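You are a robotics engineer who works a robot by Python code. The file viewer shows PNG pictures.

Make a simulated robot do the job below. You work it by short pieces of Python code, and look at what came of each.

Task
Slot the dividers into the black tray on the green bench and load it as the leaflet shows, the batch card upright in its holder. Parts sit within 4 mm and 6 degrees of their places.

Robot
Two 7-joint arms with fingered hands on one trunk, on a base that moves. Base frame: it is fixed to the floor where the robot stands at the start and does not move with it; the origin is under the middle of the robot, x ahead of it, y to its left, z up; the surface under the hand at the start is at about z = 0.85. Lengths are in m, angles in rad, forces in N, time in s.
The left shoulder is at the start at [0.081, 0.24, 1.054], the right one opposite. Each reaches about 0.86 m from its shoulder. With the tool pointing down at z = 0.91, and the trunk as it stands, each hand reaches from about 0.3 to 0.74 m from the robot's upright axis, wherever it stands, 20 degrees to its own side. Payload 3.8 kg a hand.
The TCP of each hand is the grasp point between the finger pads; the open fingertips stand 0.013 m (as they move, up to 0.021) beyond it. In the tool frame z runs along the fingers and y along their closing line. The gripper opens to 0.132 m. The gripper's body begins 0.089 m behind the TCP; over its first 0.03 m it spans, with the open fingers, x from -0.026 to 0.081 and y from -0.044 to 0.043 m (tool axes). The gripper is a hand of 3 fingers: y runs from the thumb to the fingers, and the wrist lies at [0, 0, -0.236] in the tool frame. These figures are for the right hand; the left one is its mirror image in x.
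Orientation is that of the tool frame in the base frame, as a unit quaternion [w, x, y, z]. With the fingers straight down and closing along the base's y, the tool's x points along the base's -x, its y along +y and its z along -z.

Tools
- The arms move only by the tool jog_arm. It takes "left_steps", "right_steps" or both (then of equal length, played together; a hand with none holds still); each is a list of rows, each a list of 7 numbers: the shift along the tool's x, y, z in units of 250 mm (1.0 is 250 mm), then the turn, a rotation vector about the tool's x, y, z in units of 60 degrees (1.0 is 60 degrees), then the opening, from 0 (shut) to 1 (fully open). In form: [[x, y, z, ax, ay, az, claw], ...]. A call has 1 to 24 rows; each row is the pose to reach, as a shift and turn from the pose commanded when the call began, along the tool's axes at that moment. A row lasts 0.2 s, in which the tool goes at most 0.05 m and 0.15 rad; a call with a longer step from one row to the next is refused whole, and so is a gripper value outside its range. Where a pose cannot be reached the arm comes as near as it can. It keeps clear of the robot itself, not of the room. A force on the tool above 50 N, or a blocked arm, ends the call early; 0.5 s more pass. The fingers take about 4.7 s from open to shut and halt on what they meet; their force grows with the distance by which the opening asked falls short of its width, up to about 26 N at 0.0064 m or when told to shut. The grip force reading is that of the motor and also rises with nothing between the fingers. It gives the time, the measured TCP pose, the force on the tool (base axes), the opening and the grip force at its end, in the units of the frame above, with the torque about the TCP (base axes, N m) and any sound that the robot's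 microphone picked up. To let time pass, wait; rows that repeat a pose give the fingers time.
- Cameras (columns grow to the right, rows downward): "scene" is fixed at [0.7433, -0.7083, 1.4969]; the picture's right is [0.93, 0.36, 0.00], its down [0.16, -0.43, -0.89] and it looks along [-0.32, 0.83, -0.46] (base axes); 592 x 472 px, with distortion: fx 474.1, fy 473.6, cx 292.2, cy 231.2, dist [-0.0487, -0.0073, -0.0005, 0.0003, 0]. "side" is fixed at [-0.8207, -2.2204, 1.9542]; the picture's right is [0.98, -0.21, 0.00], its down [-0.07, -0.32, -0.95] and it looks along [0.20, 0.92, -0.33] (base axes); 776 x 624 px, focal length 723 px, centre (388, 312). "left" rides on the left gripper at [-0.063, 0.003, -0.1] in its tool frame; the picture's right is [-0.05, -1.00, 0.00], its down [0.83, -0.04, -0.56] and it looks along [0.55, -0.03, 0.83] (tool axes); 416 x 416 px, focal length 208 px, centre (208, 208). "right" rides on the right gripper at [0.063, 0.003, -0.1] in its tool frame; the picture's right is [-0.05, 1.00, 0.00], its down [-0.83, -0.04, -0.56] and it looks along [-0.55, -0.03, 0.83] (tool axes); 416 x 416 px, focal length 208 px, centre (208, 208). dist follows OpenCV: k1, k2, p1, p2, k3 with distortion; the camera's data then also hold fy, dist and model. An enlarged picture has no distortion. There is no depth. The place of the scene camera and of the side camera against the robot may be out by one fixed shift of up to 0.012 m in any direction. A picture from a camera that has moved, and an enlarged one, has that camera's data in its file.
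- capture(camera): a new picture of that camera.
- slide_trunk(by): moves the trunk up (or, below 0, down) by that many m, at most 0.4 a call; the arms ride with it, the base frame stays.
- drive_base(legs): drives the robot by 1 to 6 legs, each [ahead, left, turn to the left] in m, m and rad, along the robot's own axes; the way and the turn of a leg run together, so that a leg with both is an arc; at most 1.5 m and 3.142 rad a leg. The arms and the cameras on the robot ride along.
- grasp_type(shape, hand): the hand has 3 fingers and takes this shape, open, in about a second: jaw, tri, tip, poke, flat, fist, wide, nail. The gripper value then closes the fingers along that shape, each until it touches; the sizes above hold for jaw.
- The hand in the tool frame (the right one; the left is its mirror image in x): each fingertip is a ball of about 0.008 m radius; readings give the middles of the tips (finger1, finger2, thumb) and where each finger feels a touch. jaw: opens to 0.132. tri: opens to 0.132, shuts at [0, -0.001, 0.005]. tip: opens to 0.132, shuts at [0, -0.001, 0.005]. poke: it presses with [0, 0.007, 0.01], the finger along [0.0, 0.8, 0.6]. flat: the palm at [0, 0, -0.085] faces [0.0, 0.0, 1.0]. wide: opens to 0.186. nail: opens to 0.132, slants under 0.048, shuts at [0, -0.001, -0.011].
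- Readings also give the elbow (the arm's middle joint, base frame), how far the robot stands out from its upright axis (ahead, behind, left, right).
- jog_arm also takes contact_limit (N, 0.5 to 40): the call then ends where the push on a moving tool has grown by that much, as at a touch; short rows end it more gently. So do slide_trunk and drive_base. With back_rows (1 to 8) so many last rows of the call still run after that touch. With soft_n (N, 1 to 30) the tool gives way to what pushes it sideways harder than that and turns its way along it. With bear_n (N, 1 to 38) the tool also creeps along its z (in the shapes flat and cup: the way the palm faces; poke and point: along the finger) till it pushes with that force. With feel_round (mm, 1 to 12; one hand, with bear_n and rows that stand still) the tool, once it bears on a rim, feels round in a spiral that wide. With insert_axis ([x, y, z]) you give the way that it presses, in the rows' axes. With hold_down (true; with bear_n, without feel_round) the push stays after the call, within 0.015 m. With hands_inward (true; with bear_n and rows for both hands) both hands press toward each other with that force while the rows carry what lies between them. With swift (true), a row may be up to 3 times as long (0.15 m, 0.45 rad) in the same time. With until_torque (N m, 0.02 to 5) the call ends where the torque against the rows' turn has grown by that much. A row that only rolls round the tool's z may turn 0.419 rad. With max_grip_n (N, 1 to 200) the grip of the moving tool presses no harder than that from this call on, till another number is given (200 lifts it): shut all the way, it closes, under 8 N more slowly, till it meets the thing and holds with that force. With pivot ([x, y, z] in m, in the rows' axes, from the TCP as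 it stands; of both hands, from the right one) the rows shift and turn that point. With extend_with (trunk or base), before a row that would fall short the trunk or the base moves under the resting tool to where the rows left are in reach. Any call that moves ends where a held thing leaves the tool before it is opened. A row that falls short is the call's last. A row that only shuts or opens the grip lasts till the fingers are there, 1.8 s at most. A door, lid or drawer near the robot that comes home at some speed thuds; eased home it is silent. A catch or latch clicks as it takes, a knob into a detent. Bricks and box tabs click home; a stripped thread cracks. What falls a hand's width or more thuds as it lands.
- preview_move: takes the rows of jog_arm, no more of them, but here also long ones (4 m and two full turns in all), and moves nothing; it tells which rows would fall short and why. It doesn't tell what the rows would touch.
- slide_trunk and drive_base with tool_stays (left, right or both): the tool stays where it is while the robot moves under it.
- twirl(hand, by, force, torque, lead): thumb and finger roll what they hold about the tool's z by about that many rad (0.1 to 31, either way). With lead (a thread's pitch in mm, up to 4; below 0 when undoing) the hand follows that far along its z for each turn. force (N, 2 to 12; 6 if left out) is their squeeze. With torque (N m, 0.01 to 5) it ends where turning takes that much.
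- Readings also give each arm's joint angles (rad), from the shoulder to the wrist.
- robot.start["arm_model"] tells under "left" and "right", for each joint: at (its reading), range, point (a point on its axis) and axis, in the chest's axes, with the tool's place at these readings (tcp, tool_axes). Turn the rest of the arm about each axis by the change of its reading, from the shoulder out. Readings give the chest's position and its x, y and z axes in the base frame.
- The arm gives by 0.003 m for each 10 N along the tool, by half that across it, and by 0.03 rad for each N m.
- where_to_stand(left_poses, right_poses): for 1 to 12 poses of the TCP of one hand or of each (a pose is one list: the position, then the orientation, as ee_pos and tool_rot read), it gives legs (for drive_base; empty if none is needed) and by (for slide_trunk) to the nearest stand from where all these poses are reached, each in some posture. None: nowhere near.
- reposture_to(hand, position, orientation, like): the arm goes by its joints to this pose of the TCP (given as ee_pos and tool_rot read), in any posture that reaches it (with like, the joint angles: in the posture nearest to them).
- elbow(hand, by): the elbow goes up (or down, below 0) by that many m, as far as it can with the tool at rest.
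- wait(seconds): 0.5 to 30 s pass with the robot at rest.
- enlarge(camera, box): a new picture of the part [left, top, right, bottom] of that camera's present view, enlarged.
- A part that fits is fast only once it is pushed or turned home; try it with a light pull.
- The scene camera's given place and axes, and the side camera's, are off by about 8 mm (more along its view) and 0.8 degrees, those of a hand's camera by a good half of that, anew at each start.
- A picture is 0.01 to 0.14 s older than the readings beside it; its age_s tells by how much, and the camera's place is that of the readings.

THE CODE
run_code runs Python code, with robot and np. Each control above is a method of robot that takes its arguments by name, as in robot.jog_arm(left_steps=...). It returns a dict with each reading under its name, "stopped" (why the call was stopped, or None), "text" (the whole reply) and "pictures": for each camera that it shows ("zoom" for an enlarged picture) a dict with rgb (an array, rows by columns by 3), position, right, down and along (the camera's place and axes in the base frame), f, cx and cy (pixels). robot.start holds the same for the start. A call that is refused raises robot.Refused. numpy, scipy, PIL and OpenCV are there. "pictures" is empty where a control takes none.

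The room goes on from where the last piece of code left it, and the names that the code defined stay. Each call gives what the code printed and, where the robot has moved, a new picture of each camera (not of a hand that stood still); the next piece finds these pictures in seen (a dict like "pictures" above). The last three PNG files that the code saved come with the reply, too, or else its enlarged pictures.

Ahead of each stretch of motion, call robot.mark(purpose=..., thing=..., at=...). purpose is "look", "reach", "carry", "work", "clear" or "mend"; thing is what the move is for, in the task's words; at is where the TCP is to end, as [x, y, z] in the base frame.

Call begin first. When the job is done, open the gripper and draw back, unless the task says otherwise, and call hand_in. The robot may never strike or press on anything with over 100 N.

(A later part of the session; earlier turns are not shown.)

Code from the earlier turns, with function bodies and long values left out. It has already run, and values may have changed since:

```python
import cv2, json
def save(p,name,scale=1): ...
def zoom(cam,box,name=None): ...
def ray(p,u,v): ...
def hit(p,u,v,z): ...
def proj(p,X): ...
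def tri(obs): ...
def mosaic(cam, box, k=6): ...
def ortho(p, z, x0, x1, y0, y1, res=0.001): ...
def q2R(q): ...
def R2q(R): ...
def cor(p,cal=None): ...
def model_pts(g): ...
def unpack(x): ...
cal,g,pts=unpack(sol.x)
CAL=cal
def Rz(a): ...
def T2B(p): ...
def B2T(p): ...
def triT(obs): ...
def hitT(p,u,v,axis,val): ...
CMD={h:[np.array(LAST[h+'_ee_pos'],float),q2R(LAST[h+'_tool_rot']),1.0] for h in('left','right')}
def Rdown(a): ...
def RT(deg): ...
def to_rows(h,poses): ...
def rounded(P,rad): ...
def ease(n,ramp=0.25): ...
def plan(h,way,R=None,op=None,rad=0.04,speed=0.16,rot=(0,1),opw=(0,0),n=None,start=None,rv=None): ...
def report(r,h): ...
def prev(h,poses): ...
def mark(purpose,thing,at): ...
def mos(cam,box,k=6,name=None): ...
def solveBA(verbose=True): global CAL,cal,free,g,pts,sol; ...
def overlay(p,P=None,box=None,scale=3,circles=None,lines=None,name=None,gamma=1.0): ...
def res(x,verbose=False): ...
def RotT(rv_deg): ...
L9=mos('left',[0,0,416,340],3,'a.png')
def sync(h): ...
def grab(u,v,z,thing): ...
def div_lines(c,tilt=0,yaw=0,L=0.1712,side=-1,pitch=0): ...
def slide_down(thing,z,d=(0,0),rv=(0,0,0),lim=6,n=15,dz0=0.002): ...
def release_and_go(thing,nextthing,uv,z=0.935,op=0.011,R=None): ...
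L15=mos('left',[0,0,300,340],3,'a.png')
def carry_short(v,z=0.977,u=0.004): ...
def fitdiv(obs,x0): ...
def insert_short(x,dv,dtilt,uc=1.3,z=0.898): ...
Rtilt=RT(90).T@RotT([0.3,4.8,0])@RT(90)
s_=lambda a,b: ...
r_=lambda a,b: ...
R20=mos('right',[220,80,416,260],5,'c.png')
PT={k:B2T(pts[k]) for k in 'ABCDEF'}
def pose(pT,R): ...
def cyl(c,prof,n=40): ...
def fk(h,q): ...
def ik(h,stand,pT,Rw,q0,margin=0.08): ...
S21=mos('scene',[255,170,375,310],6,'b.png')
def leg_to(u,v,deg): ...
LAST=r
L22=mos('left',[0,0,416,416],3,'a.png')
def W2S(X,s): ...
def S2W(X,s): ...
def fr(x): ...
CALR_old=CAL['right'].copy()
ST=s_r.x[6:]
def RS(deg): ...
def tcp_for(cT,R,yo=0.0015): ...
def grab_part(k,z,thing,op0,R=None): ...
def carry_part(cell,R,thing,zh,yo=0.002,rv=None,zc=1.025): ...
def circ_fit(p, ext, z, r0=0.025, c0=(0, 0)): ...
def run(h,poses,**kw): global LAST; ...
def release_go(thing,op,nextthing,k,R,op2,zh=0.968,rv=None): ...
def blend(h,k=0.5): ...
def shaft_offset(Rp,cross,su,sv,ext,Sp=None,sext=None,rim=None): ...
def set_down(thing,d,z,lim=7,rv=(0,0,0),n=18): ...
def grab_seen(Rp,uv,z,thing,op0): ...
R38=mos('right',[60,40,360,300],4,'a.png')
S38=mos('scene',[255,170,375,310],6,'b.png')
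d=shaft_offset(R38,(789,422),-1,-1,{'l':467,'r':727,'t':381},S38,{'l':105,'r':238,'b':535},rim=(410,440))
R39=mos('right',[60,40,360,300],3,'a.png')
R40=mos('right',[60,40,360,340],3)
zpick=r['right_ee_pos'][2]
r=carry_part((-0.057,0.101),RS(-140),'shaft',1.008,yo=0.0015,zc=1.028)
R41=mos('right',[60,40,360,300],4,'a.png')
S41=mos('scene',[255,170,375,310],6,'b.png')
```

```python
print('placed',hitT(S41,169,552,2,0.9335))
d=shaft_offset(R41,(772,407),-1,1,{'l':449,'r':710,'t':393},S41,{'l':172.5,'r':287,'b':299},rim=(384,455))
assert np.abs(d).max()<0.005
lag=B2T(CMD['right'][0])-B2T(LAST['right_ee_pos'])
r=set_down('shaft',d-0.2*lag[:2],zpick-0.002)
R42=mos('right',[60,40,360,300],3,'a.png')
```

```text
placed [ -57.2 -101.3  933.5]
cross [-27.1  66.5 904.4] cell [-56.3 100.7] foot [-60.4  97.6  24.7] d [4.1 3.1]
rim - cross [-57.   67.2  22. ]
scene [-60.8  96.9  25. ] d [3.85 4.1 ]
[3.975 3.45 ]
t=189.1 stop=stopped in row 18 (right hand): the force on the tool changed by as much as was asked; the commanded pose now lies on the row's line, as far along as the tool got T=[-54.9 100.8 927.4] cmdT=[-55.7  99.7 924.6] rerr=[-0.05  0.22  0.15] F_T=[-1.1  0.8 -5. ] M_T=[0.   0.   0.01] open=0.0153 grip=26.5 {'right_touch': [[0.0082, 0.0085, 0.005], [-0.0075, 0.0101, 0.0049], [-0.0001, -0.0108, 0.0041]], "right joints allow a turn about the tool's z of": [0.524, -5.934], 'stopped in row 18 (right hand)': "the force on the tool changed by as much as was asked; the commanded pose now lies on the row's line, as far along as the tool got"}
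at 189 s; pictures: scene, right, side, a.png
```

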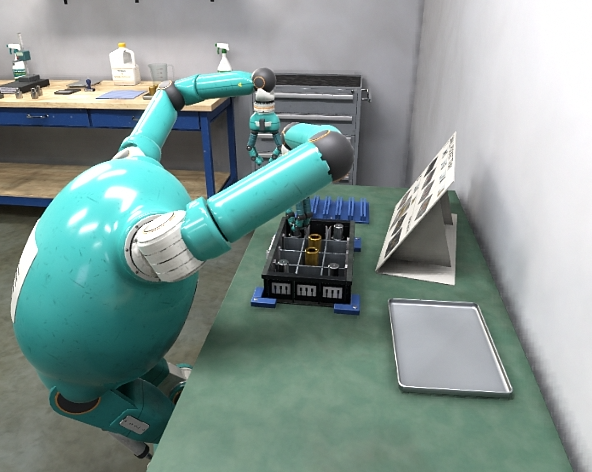

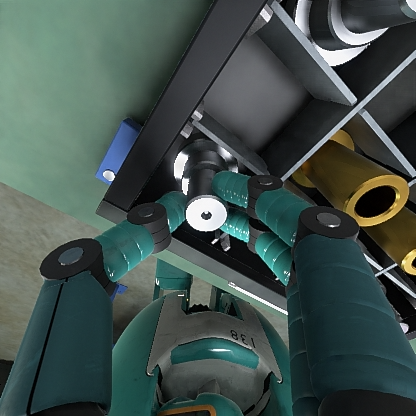

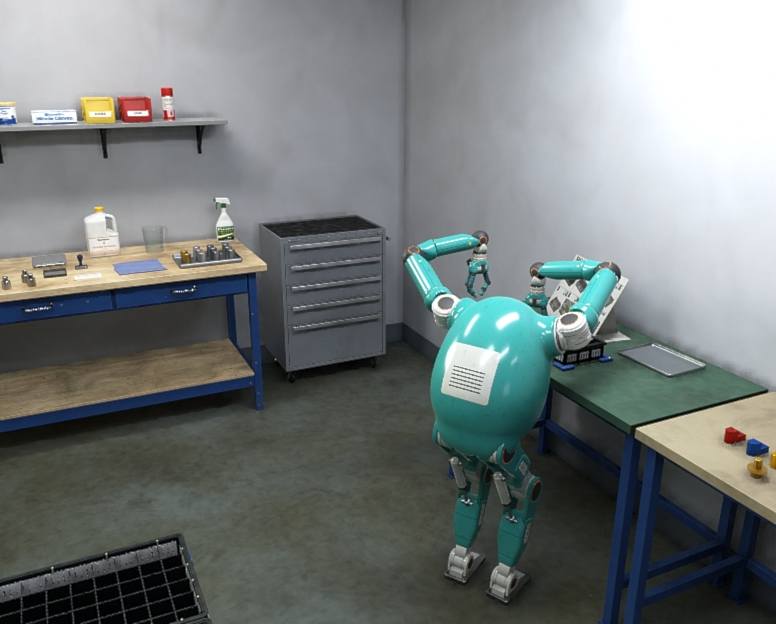

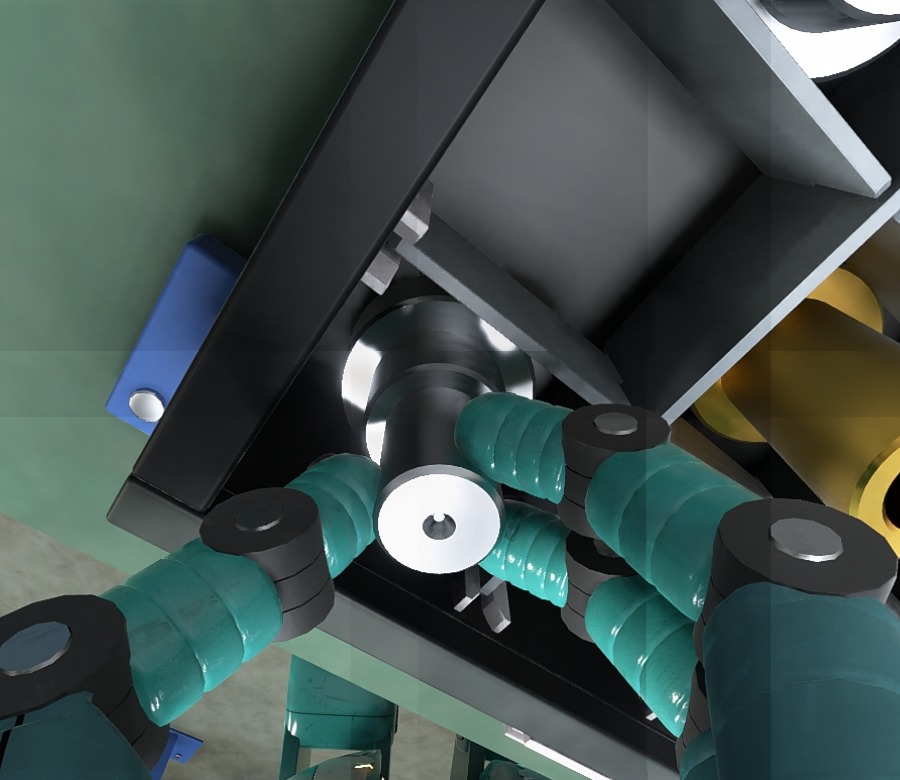

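```python
print('top vs screw',hitT(R42,439,526,2,0.9339)-hitT(R42,146,405,2,0.8673)+B2T(pts['Snl'])*1000)
Rk=RS(90)@Rtilt
pp=[(W2S(T2B(p),ST),Rk,0.1) for p in [(-0.065,0.36,0.97),(-0.065,0.36,0.912),(-0.065,0.36,0.99),(-0.09,0.18,0.99),(-0.105,0,0.99),(-0.105,0,0.93)]]
r=prev('left',pp)
pp=[(W2S(T2B(p),ST),RS(90),0.1) for p in [(-0.065,0.36,0.97),(-0.065,0.36,0.912),(-0.065,0.36,0.99)]]
r=prev('left',pp)
save(cv2.resize(R20['rgb'][150:300,400:740],None,fx=4,fy=4,interpolation=cv2.INTER_CUBIC),'a.png')
save(cv2.resize(S21['rgb'][370:570,50:150],None,fx=6,fy=6,interpolation=cv2.INTER_CUBIC),'b.png')
L43=mos('left',[205,285,275,355],6); save(L43,'c.png',2.5)
```

```text
top vs screw [-55.8352 100.7117 933.5451]
6 left hand would fall short: row 1, 2, 3, 4, 5, 6 (row 1: joint 2 at its end (1 is at the shoulder); short by 0.005 m and 0.0 rad; the last pose is in reach with the trunk moved by -0.05 m; with extend_with the robot looks for a place from which the rows are in reach)
left fingertips at the last pose, as now bent (base frame): [[0.306, 0.238, 0.927], [0.312, 0.214, 0.927], [0.343, 0.234, 0.925]]
3 every row is in reach
left fingertips at the last pose, as now bent (base frame): [[0.262, 0.597, 0.986], [0.268, 0.574, 0.986], [0.299, 0.594, 0.987]]
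at 189 s; pictures: scene, side, a.png, b.png, c.png
```

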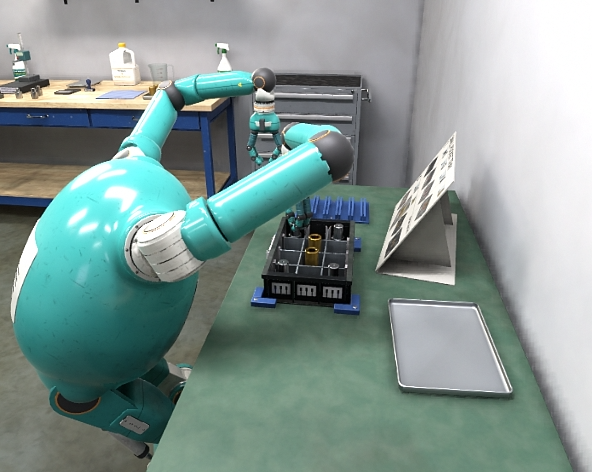

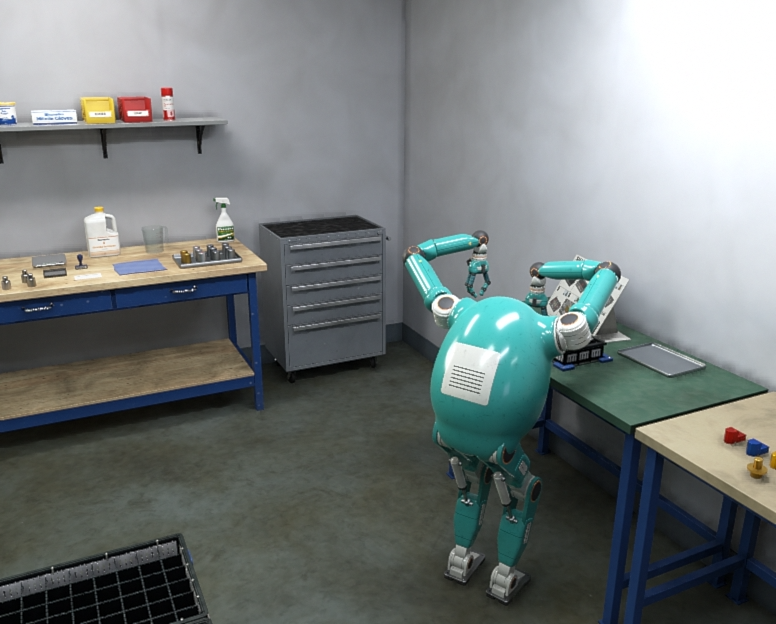

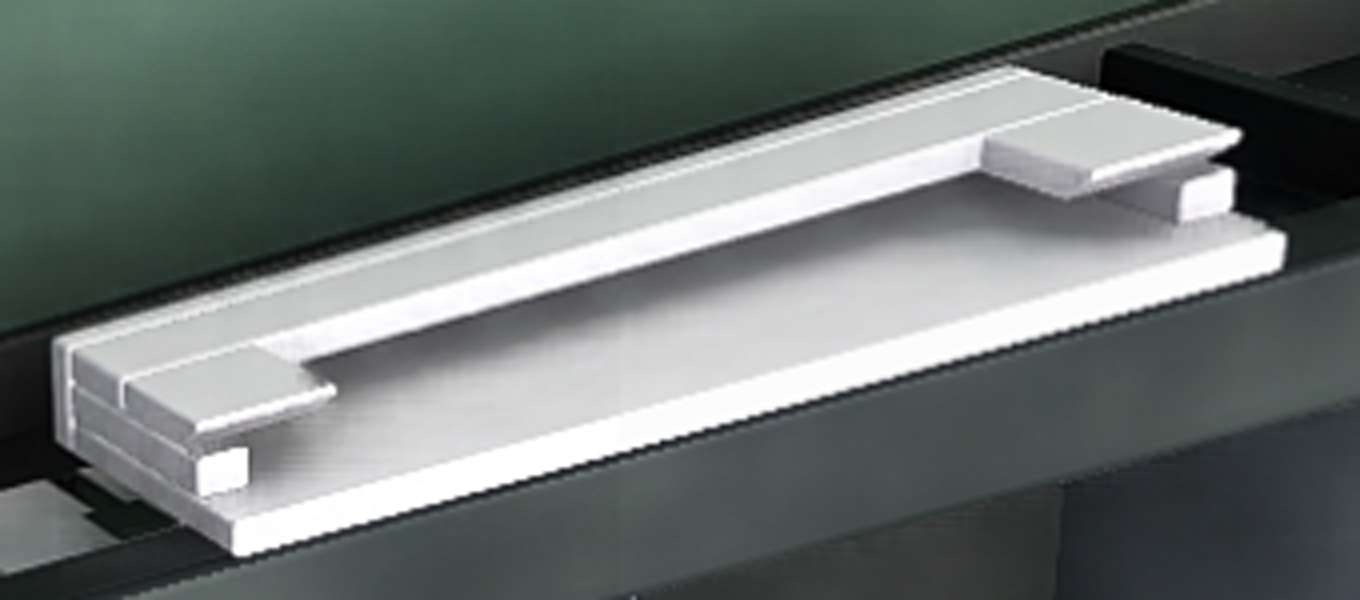

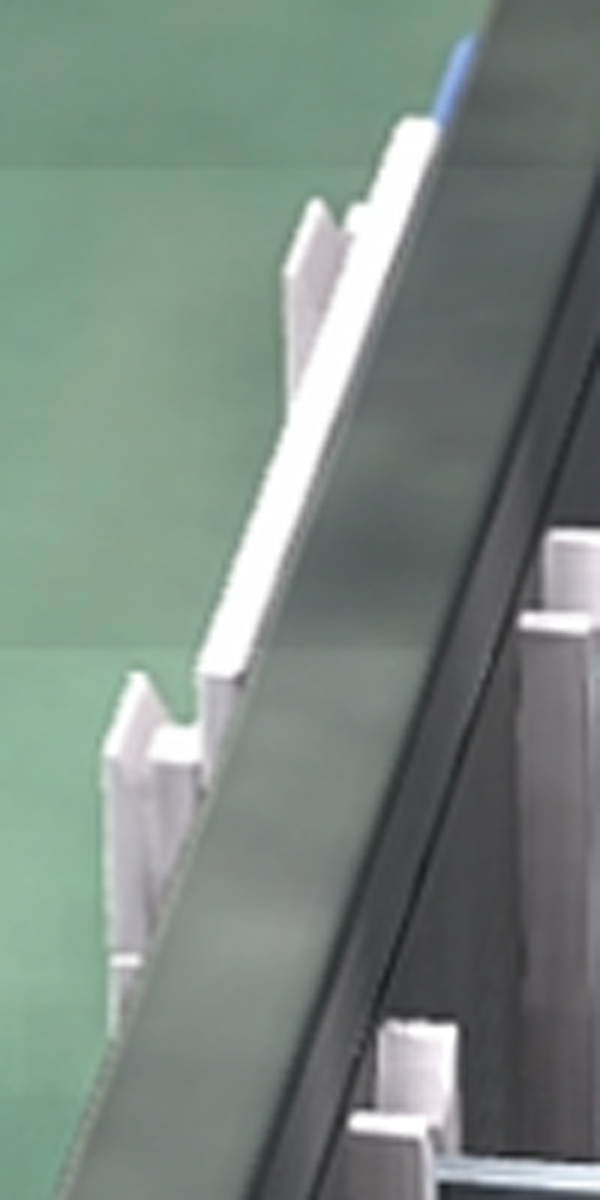

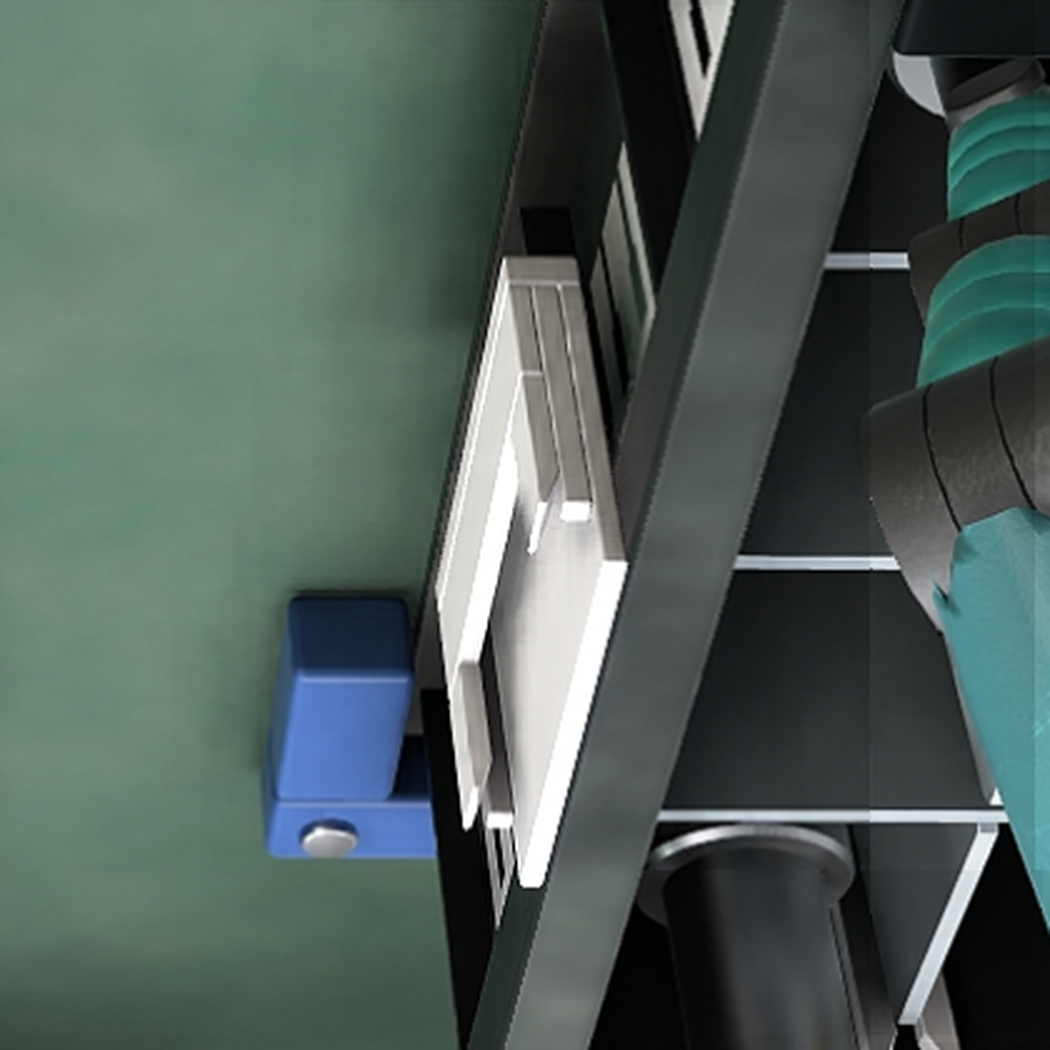

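```python
def worldpic(p,s):
    q=cor(p); Rm=Rz(s[2]).T
    q['position']=S2W(q['position'],s)
    for k in('right','down','along'): q[k]=Rm@q[k]
    q['cam']='none'; return q
CAL['none']=np.zeros(6)
cal_old=dict(CAL);cal_old['right']=CALR_old
R20w=cor(R20,cal_old);R20w['cam']='none'
L43w=worldpic(L43,ST)
a_=lambda x,y:(400+x/4,150+y/4); b_=lambda x,y:(50+x/6,370+y/6); c_=lambda x,y:(x/2.5,y/2.5)
print('back plate top right outer',triT([(R20w,*a_(232,520)),(S21,*b_(198,675)),(L43w,*c_(520,884))]))
print('back plate top left outer',triT([(R20w,*a_(1284,230)),(S21,*b_(400,118)),(L43w,*c_(607,561))]))
print('spacer right, outer-front',triT([(R20w,*a_(195,458)),(S21,*b_(152,762)),(L43w,*c_(487,827))]))
print('spacer left, outer-front',triT([(R20w,*a_(1232,166)),(S21,*b_(350,205)),(L43w,*c_(563,502))]))
print('lip right tip',triT([(R20w,*a_(195,428)),(S21,*b_(108,748)),(L43w,*c_(467,828))]))
print('lip left tip',triT([(R20w,*a_(1241,132)),(S21,*b_(316,199)),(L43w,*c_(542,503))]))
print('floor left front',triT([(R20w,*a_(1026,72)),(L43w,*c_(511,285))]), hitT(R20w,*a_(1026,72),0,-0.108),hitT(R20w,*a_(70,347),0,-0.108),hitT(L43w,*c_(511,285),1,0.0395))
for x,y in [(195,458),(246,447),(247,485),(198,497),(1180,181),(1178,220),(1232,166),(1231,208)]: print(hitT(R20w,*a_(x,y),2,0.9175))
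L22w=worldpic(L22,ST)
print('card',[hitT(L22w,u,v,2,0.916) for u,v in [(1023,279),(947,504)]],[hitT(L9,u,v,2,0.916) for u,v in [(5,376),(146,677)]],hitT(L15,226,383,2,0.916))
print('card bottom',hitT(L22w,954,268,0,-0.066))
```

```text
back plate top right outer (array([-101.9,  -39.9,  925.4]), array([0.3, 0.4, 0.3]))
back plate top left outer (array([-101.5,   40.7,  925.4]), array([0.6, 0.7, 0.5]))
spacer right, outer-front (array([-105.2,  -39.9,  918.4]), array([0.3, 0.5, 0.4]))
spacer left, outer-front (array([-105.4,   40.5,  918.3]), array([0.5, 0.6, 0.3]))
lip right tip (array([-108. ,  -39.8,  918.9]), array([0.6, 0.7, 0.5]))
lip left tip (array([-107.9,   40.7,  918.5]), array([0.4, 0.5, 0.3]))
floor left front (array([-107.8,   39.8,  889.7]), array([0.3, 0.3])) [-108.    40.   889.4] [-108.   -39.6  890.2] [-107.4   39.5  889.6]
[-105.   -39.9  917.5]
[-104.7  -35.8  917.5]
[-101.5  -35.8  917.5]
[-101.6  -39.7  917.5]
[-105.1   36.5  917.5]
[-102.    36.7  917.5]
[-105.2   40.4  917.5]
[-101.8   40.7  917.5]
card [array([-65. , 396.5, 916. ]), array([-65. , 327.4, 916. ])] [array([-64.5, 394.4, 916. ]), array([-64.9, 325.6, 916. ])] [-64.8 394.6 916. ]
card bottom [-66.  396.4 874.6]
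at 189 s; pictures: none, as the robot has not moved
```

```python
p,Rc,_=CMD['right']
rest=T2B([-0.068,0.115,1.14])
op1=0.029/0.132
first=[(p,Rc,op1)]
n=24
pr_=[]
zs=ease(n,0.15)
fr_=np.r_[0,0,0.35,0.8,np.ones(18),0.9,0.5]; fr_=np.cumsum(fr_)/fr_.sum()
for i in range(n):
    f=zs[i]; fz=1-(1-f)**1.8; fxy=np.clip((fz-0.2)/0.8,0,1)
    q=np.r_[p[:2]+(rest[:2]-p[:2])*fxy,p[2]+(rest[2]-p[2])*fz]
    pr_.append((q,Rz(np.radians(168)*fr_[i])@Rc,op1+(1-op1)*np.clip((i-2)/20,0,1)))
print([round(float(a[0][2]-p[2]),3) for a in pr_[:6]],np.degrees(np.radians(168)*fr_[:6]).round(1))
sync('left')
tl=W2S(T2B([-0.0655,0.36,0.945]),ST)
pl_=plan('left',[tl+[0,0,0.045],tl],RS(90),op=0.014,rad=[(0.08,0.035)],n=n,rot=(0,0.8))
rp=robot.preview_move(left_steps=to_rows('left',pl_),right_steps=to_rows('right',pr_)); print(rp['text'])
```

```text
[0.004, 0.015, 0.03, 0.046, 0.062, 0.077] [ 0.   0.   2.9  9.4 17.6 25.8]
every row is in reach
left fingertips at the last pose, as now bent (base frame): [[0.261, 0.597, 0.941], [0.267, 0.573, 0.941], [0.298, 0.593, 0.942]]
right fingertips at the last pose, as now bent (base frame): [[0.318, 0.354, 1.135], [0.334, 0.371, 1.135], [0.346, 0.34, 1.137]]
at 189 s; pictures: scene, side
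```

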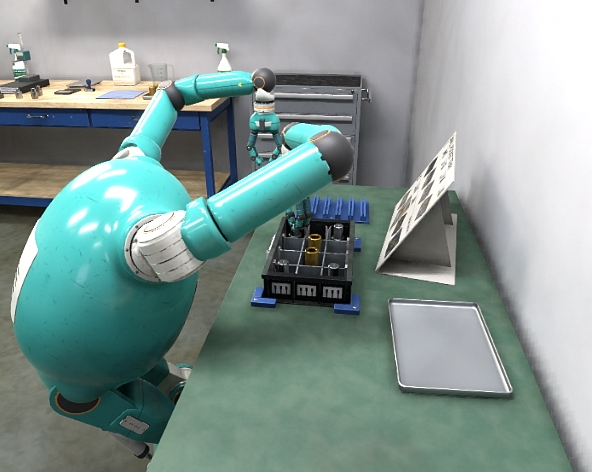

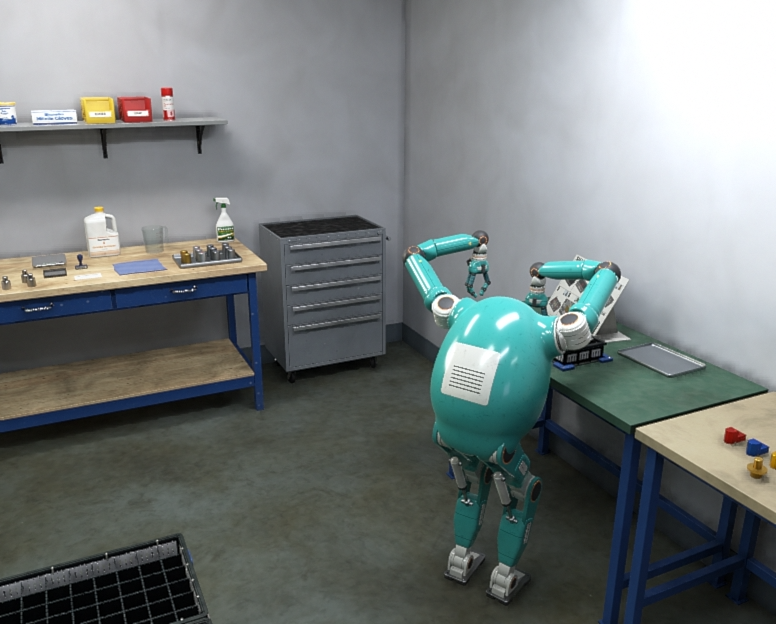

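```python
mark('clear','shaft',rest)
run('right',first)
mark('reach','batch card',tl)
r=robot.jog_arm(left_steps=to_rows('left',pl_),right_steps=to_rows('right',pr_)); LAST=r
CMD['left']=list(pl_[-1]);CMD['right']=list(pr_[-1]); report(r,'left');report(r,'right'); print(r['left_joint angles'])
L44=mos('left',[60,0,360,340],3,'a.png')
S44=mos('scene',[255,170,375,310],6,'b.png')
R44=mos('right',[0,0,416,300],3,'c.png')
```

```text
t=190.2 stop=None T=[-55.5  99.8 928.4] cmdT=[-54.9 100.8 927.4] rerr=[-0.05  0.22  0.15] F_T=[ 0.2 -0.1 -0.6] M_T=[ 0.03 -0.02  0.  ] open=0.0301 grip=0.1 {'left_mean force': [-0.03, -0.02, -0.27], 'right_mean force': [-0.12, 0.41, -0.63], "right joints allow a turn about the tool's z of": [0.524, -5.934]}
t=195.4 stop=None T=[-68.4 356.4 945.2] cmdT=[-67.8 356.9 945.4] rerr=[-0.23  0.11 -0.02] F_T=[-0.2 -0.1 -0.3] M_T=[-0.02 -0.01  0.03] open=0.0137 grip=0.1 {"left joints allow a turn about the tool's z of": [3.142, -2.967], "right joints allow a turn about the tool's z of": [3.316, -2.793]}
t=195.4 stop=None T=[ -68.4  114.  1139.7] cmdT=[ -68.  115. 1140.] rerr=[-0.14  0.21  0.35] F_T=[1.  0.2 0.4] M_T=[0. 0. 0.] open=0.1324 grip=0.0 {"left joints allow a turn about the tool's z of": [3.142, -2.967], "right joints allow a turn about the tool's z of": [3.316, -2.793]}
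[-0.737, 2.515, 1.309, 1.389, -1.134, 1.501, 0.072]
at 195 s; pictures: scene, right, left, side, a.png, b.png, c.png
```

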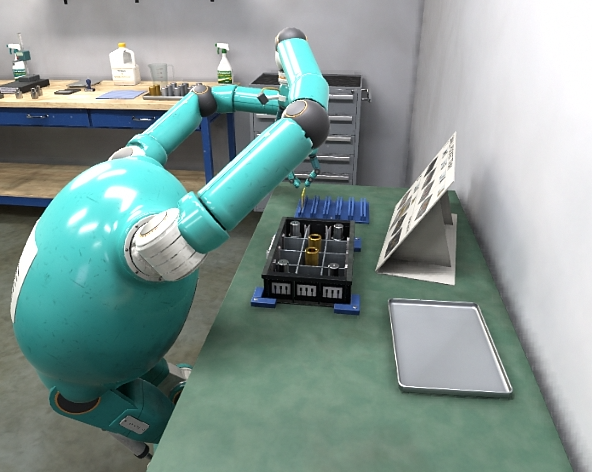

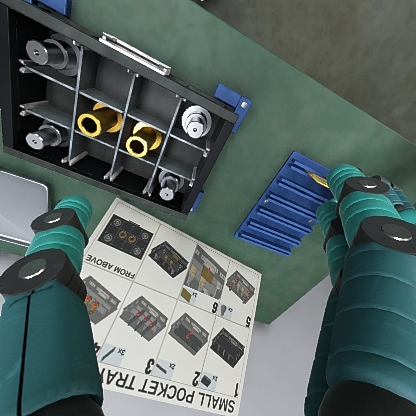

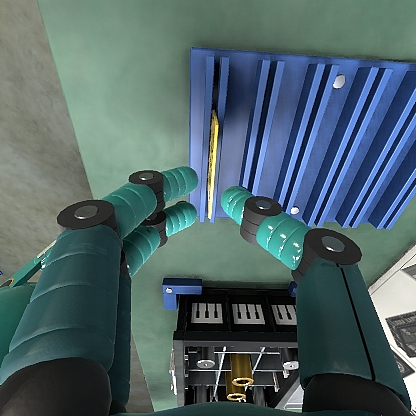

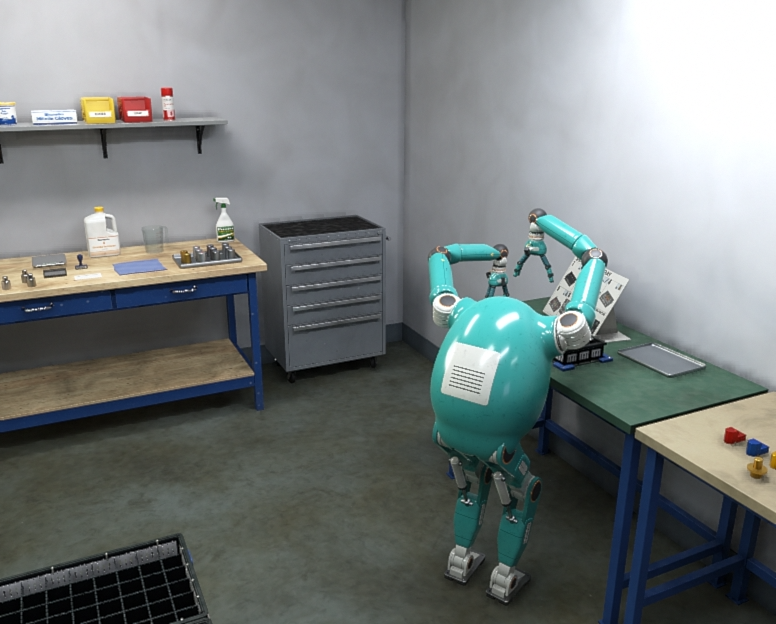

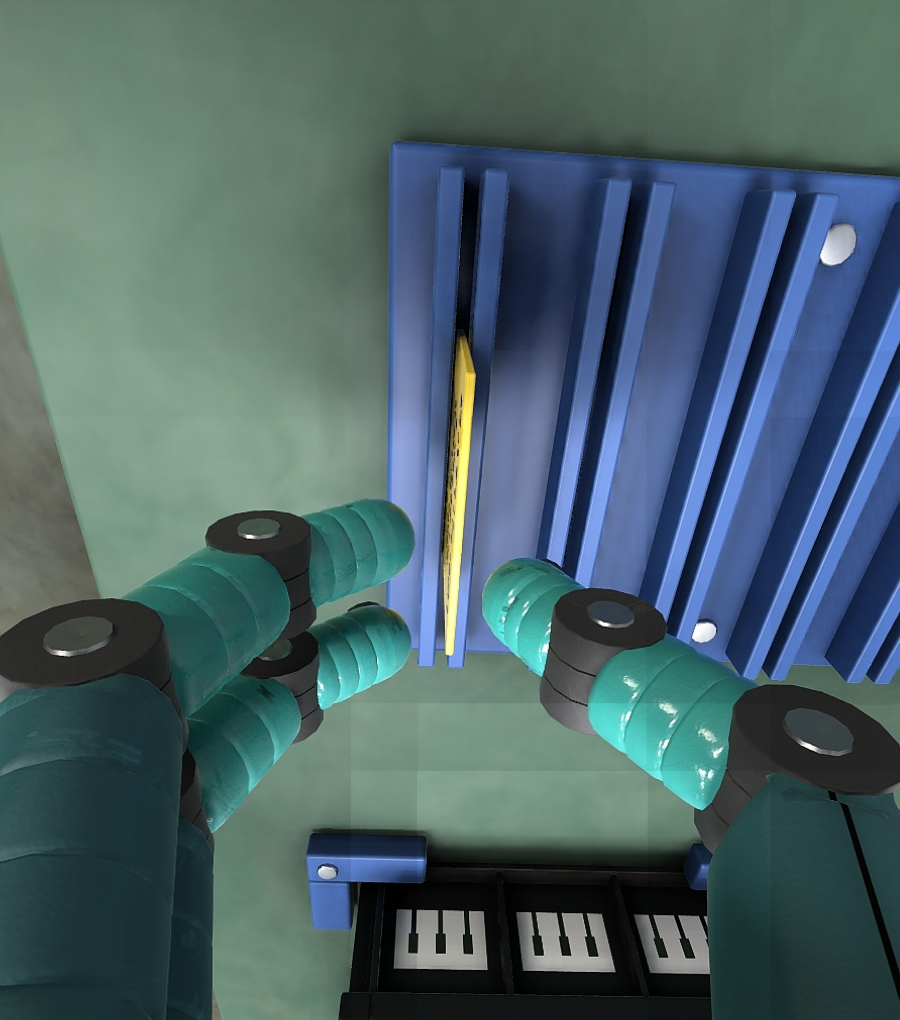

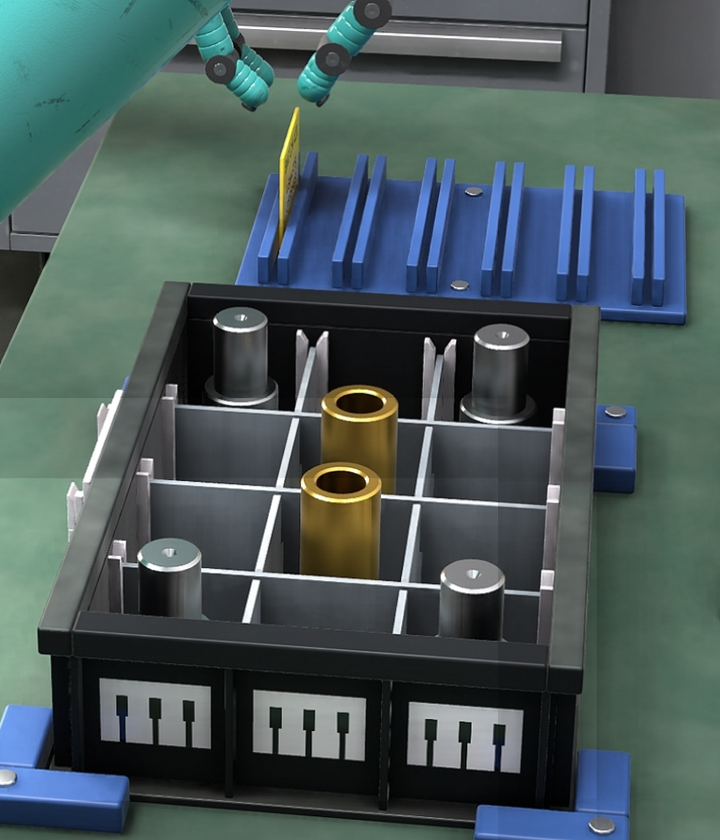

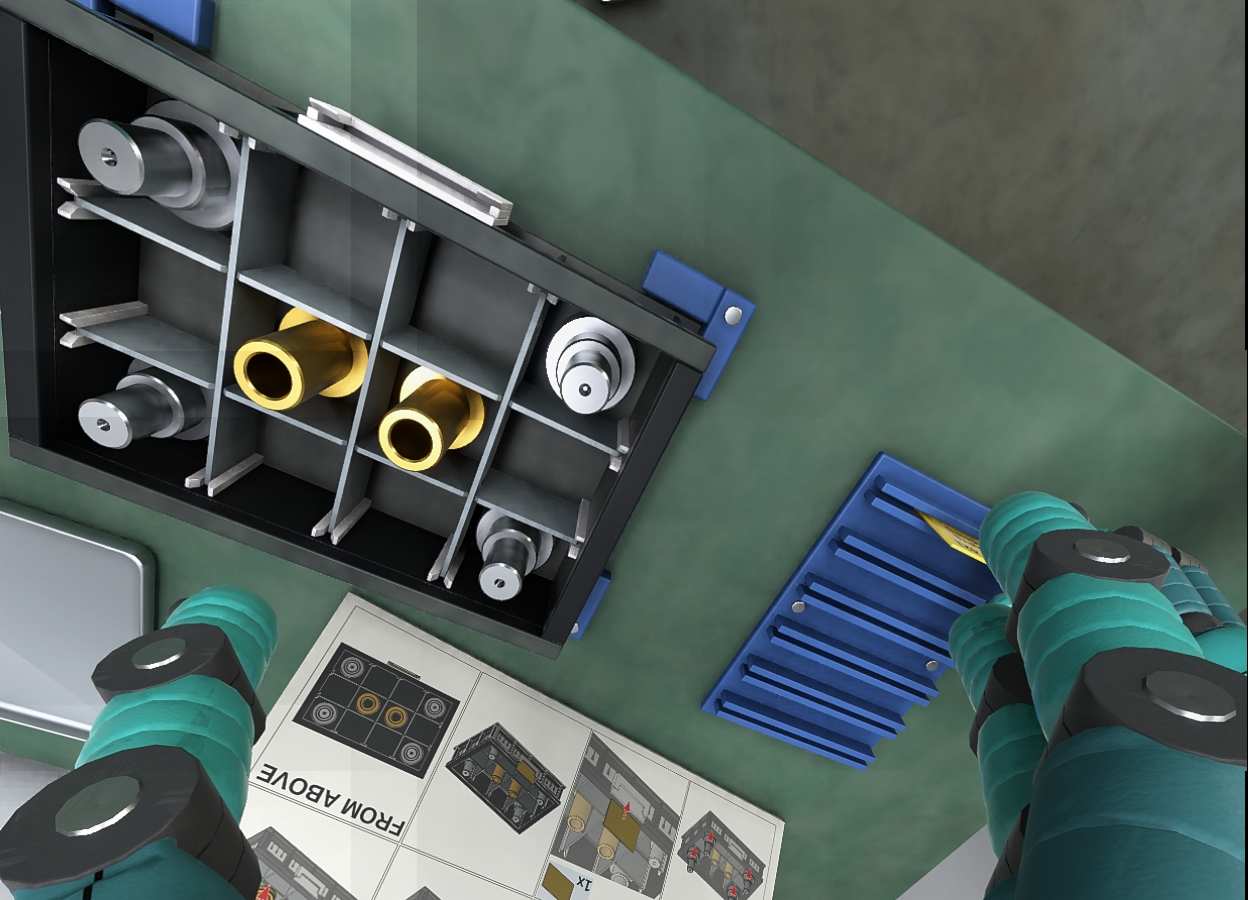

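```python
sync('left')
H=np.array([hitT(L44,u,v,2,0.9164) for u,v in [(471,374),(449.5,654)]]);print(H,'bottom',hitT(L44,461,332,1,H[0,1]/1000),B2T(CMD['left'][0]))
c=H.mean(0)/1000
r=grab(c[0]-0.0001,c[1],0.9138,'batch card')
zcard=r['left_ee_pos'][2]
L45=mos('left',[140,60,280,300],4)
pT=B2T(CMD['left'][0]); tgt=T2B([pT[0]-0.03,pT[1]-0.025,1.01])
mark('carry','batch card',tgt)
r=run('left',plan('left',[T2B([pT[0],pT[1],0.97]),tgt],rad=0.03,speed=0.11))
L46=mos('left',[140,60,280,300],4)
save(np.hstack([L45['rgb'],L46['rgb']]),'a.png')
Sd46=mos('side',[440,230,570,334],6,'b.png')
```

```text
[[-65.4 394.2 916.4]
 [-65.4 326.  916.4]] bottom [-65.6 394.2 866.5] [-0.0684  0.3564  0.9452]
t=197.6 stop=None T=[-65.1 360.7 914.6] cmdT=[-65.5 360.1 913.8] rerr=[-0.23  0.11 -0.02] F_T=[-0.9  0.1 -0.2] M_T=[ 0.03 -0.01 -0.03] open=0.0001 grip=26.0 {'left_touch': [[-0.012, 0.0008, 0.0038], [0.0116, 0.0006, 0.0053], [0.0, -0.0019, 0.0046]], "left joints allow a turn about the tool's z of": [3.142, -2.967]}
t=199.4 stop=None T=[ -94.7  335.8 1010. ] cmdT=[ -95.5  335.1 1010. ] rerr=[-0.16  0.02 -0.02] F_T=[ 0.4  0.4 -0.2] M_T=[-0.01  0.03  0.01] open=0.0001 grip=25.7 {'left_touch': [[-0.0113, 0.0023, 0.0043], [0.0101, 0.0008, 0.0044], [-0.0002, -0.0006, 0.0034]], "left joints allow a turn about the tool's z of": [3.142, -2.967]}
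at 199 s; pictures: scene, left, side, a.png, b.png
```

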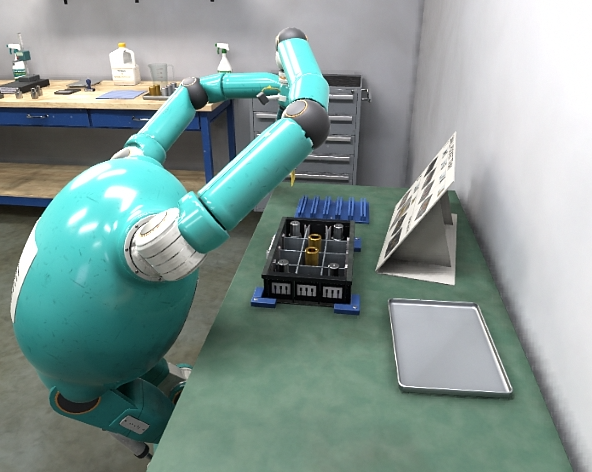

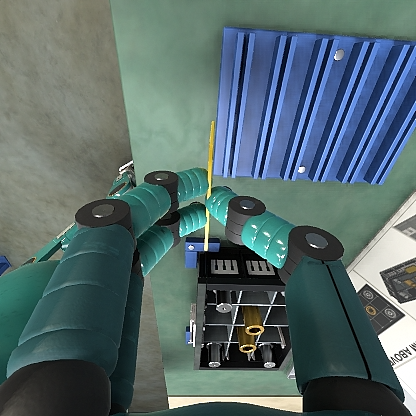

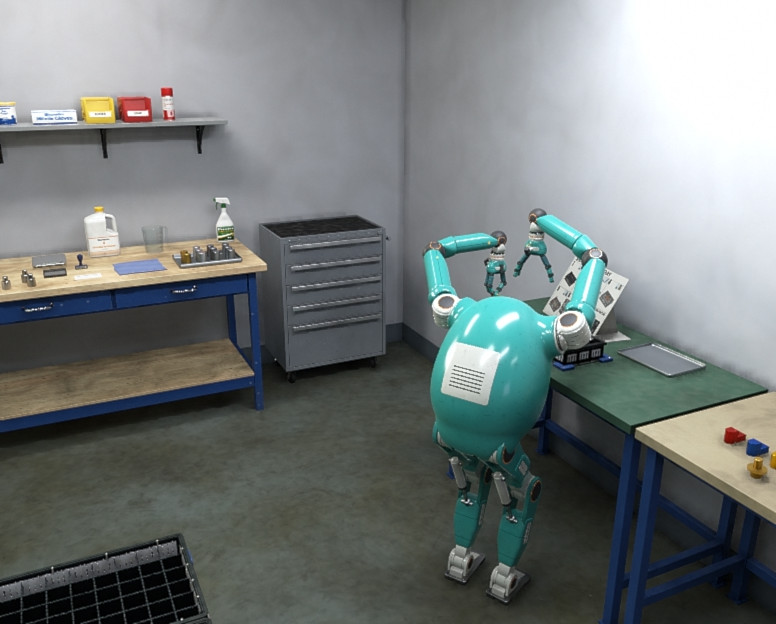

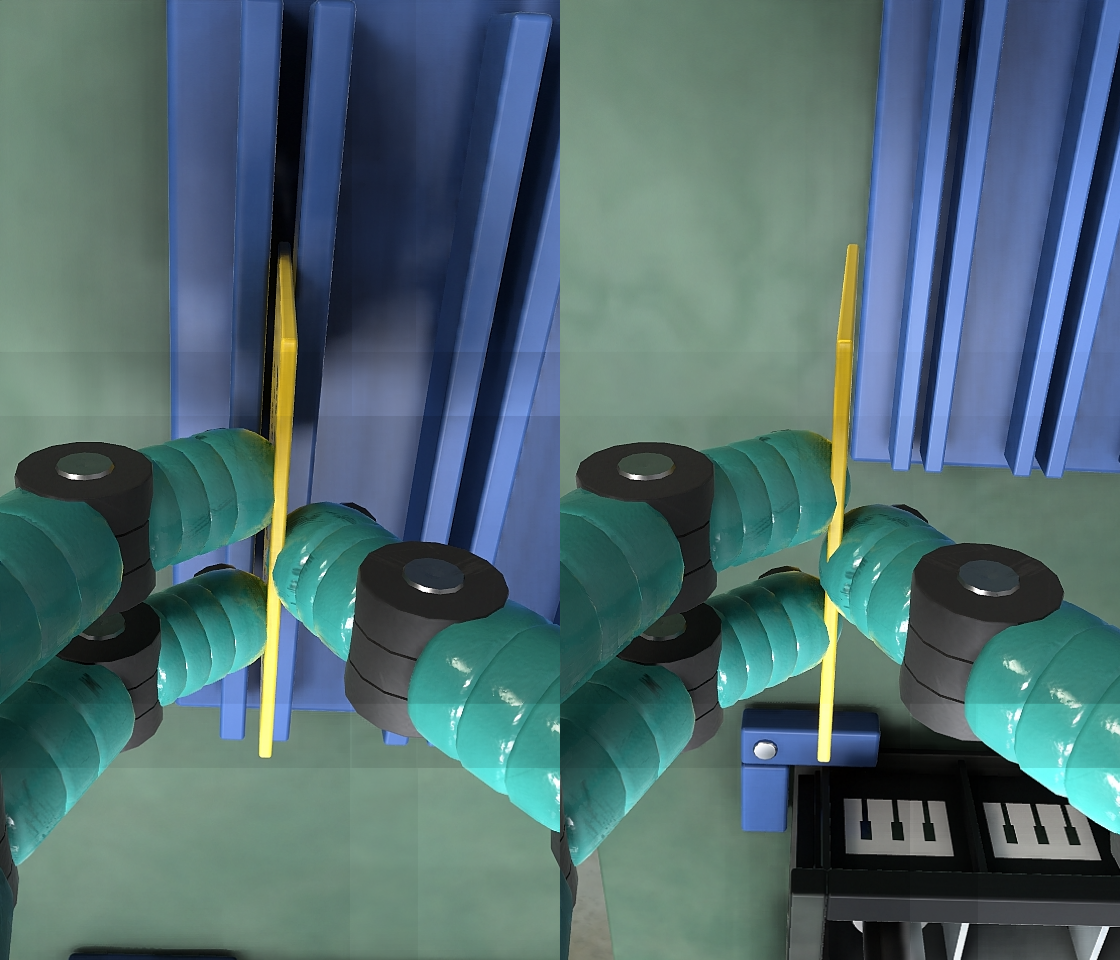

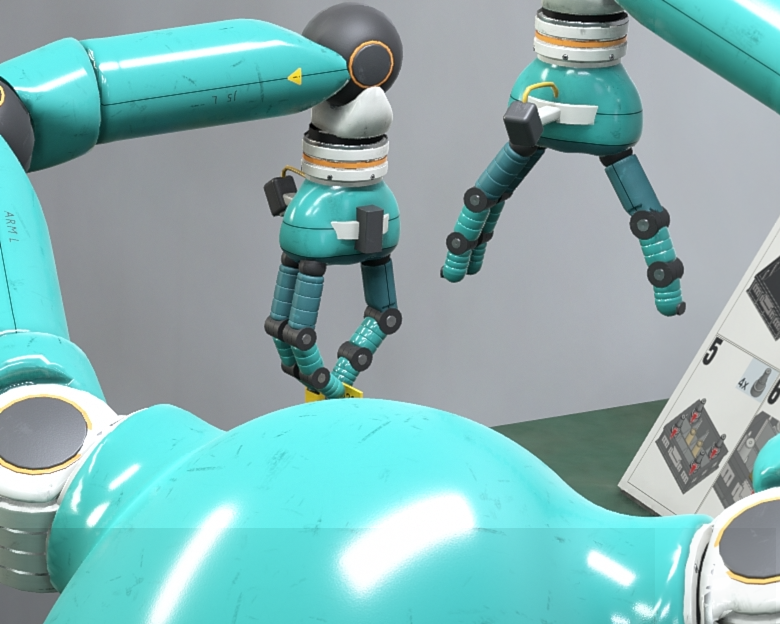

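```python
leg=leg_to(-0.597,-0.18,-13); print(leg)
mark('carry','batch card',T2B([-0.035,-0.023,1.01]))
r=robot.drive_base(legs=[leg]); LAST=r; print(r['stopped'],r['robot x, y, heading'],r.get('left_touch'))
for hnd in('left','right'): CMD[hnd][0]=np.array(r[hnd+'_ee_pos']); CMD[hnd][1]=q2R(r[hnd+'_tool_rot'])
print(B2T([*r['robot x, y, heading'][:2],0]),B2T(CMD['left'][0]),B2T(CMD['right'][0]))
L47=mos('left',[0,0,416,340],3,'a.png')
R47=mos('right',[200,60,416,280],4,'b.png')
S47=mos('scene',[245,170,365,310],6,'c.png')
```

```text
[-0.19677357844286758, 0.005341829854428567, -0.7360432909996115]
None [-0.1147, -0.055, 0.01] [[-0.0116, 0.0025, 0.0038], [0.0105, 0.0012, 0.0041], [0.0002, -0.001, 0.0029]]
[-0.5979 -0.1818  0.    ] [-0.0353 -0.0214  1.0109] [-0.1614 -0.2048  1.1404]
at 202 s; pictures: scene, right, left, side, a.png, b.png, c.png
```

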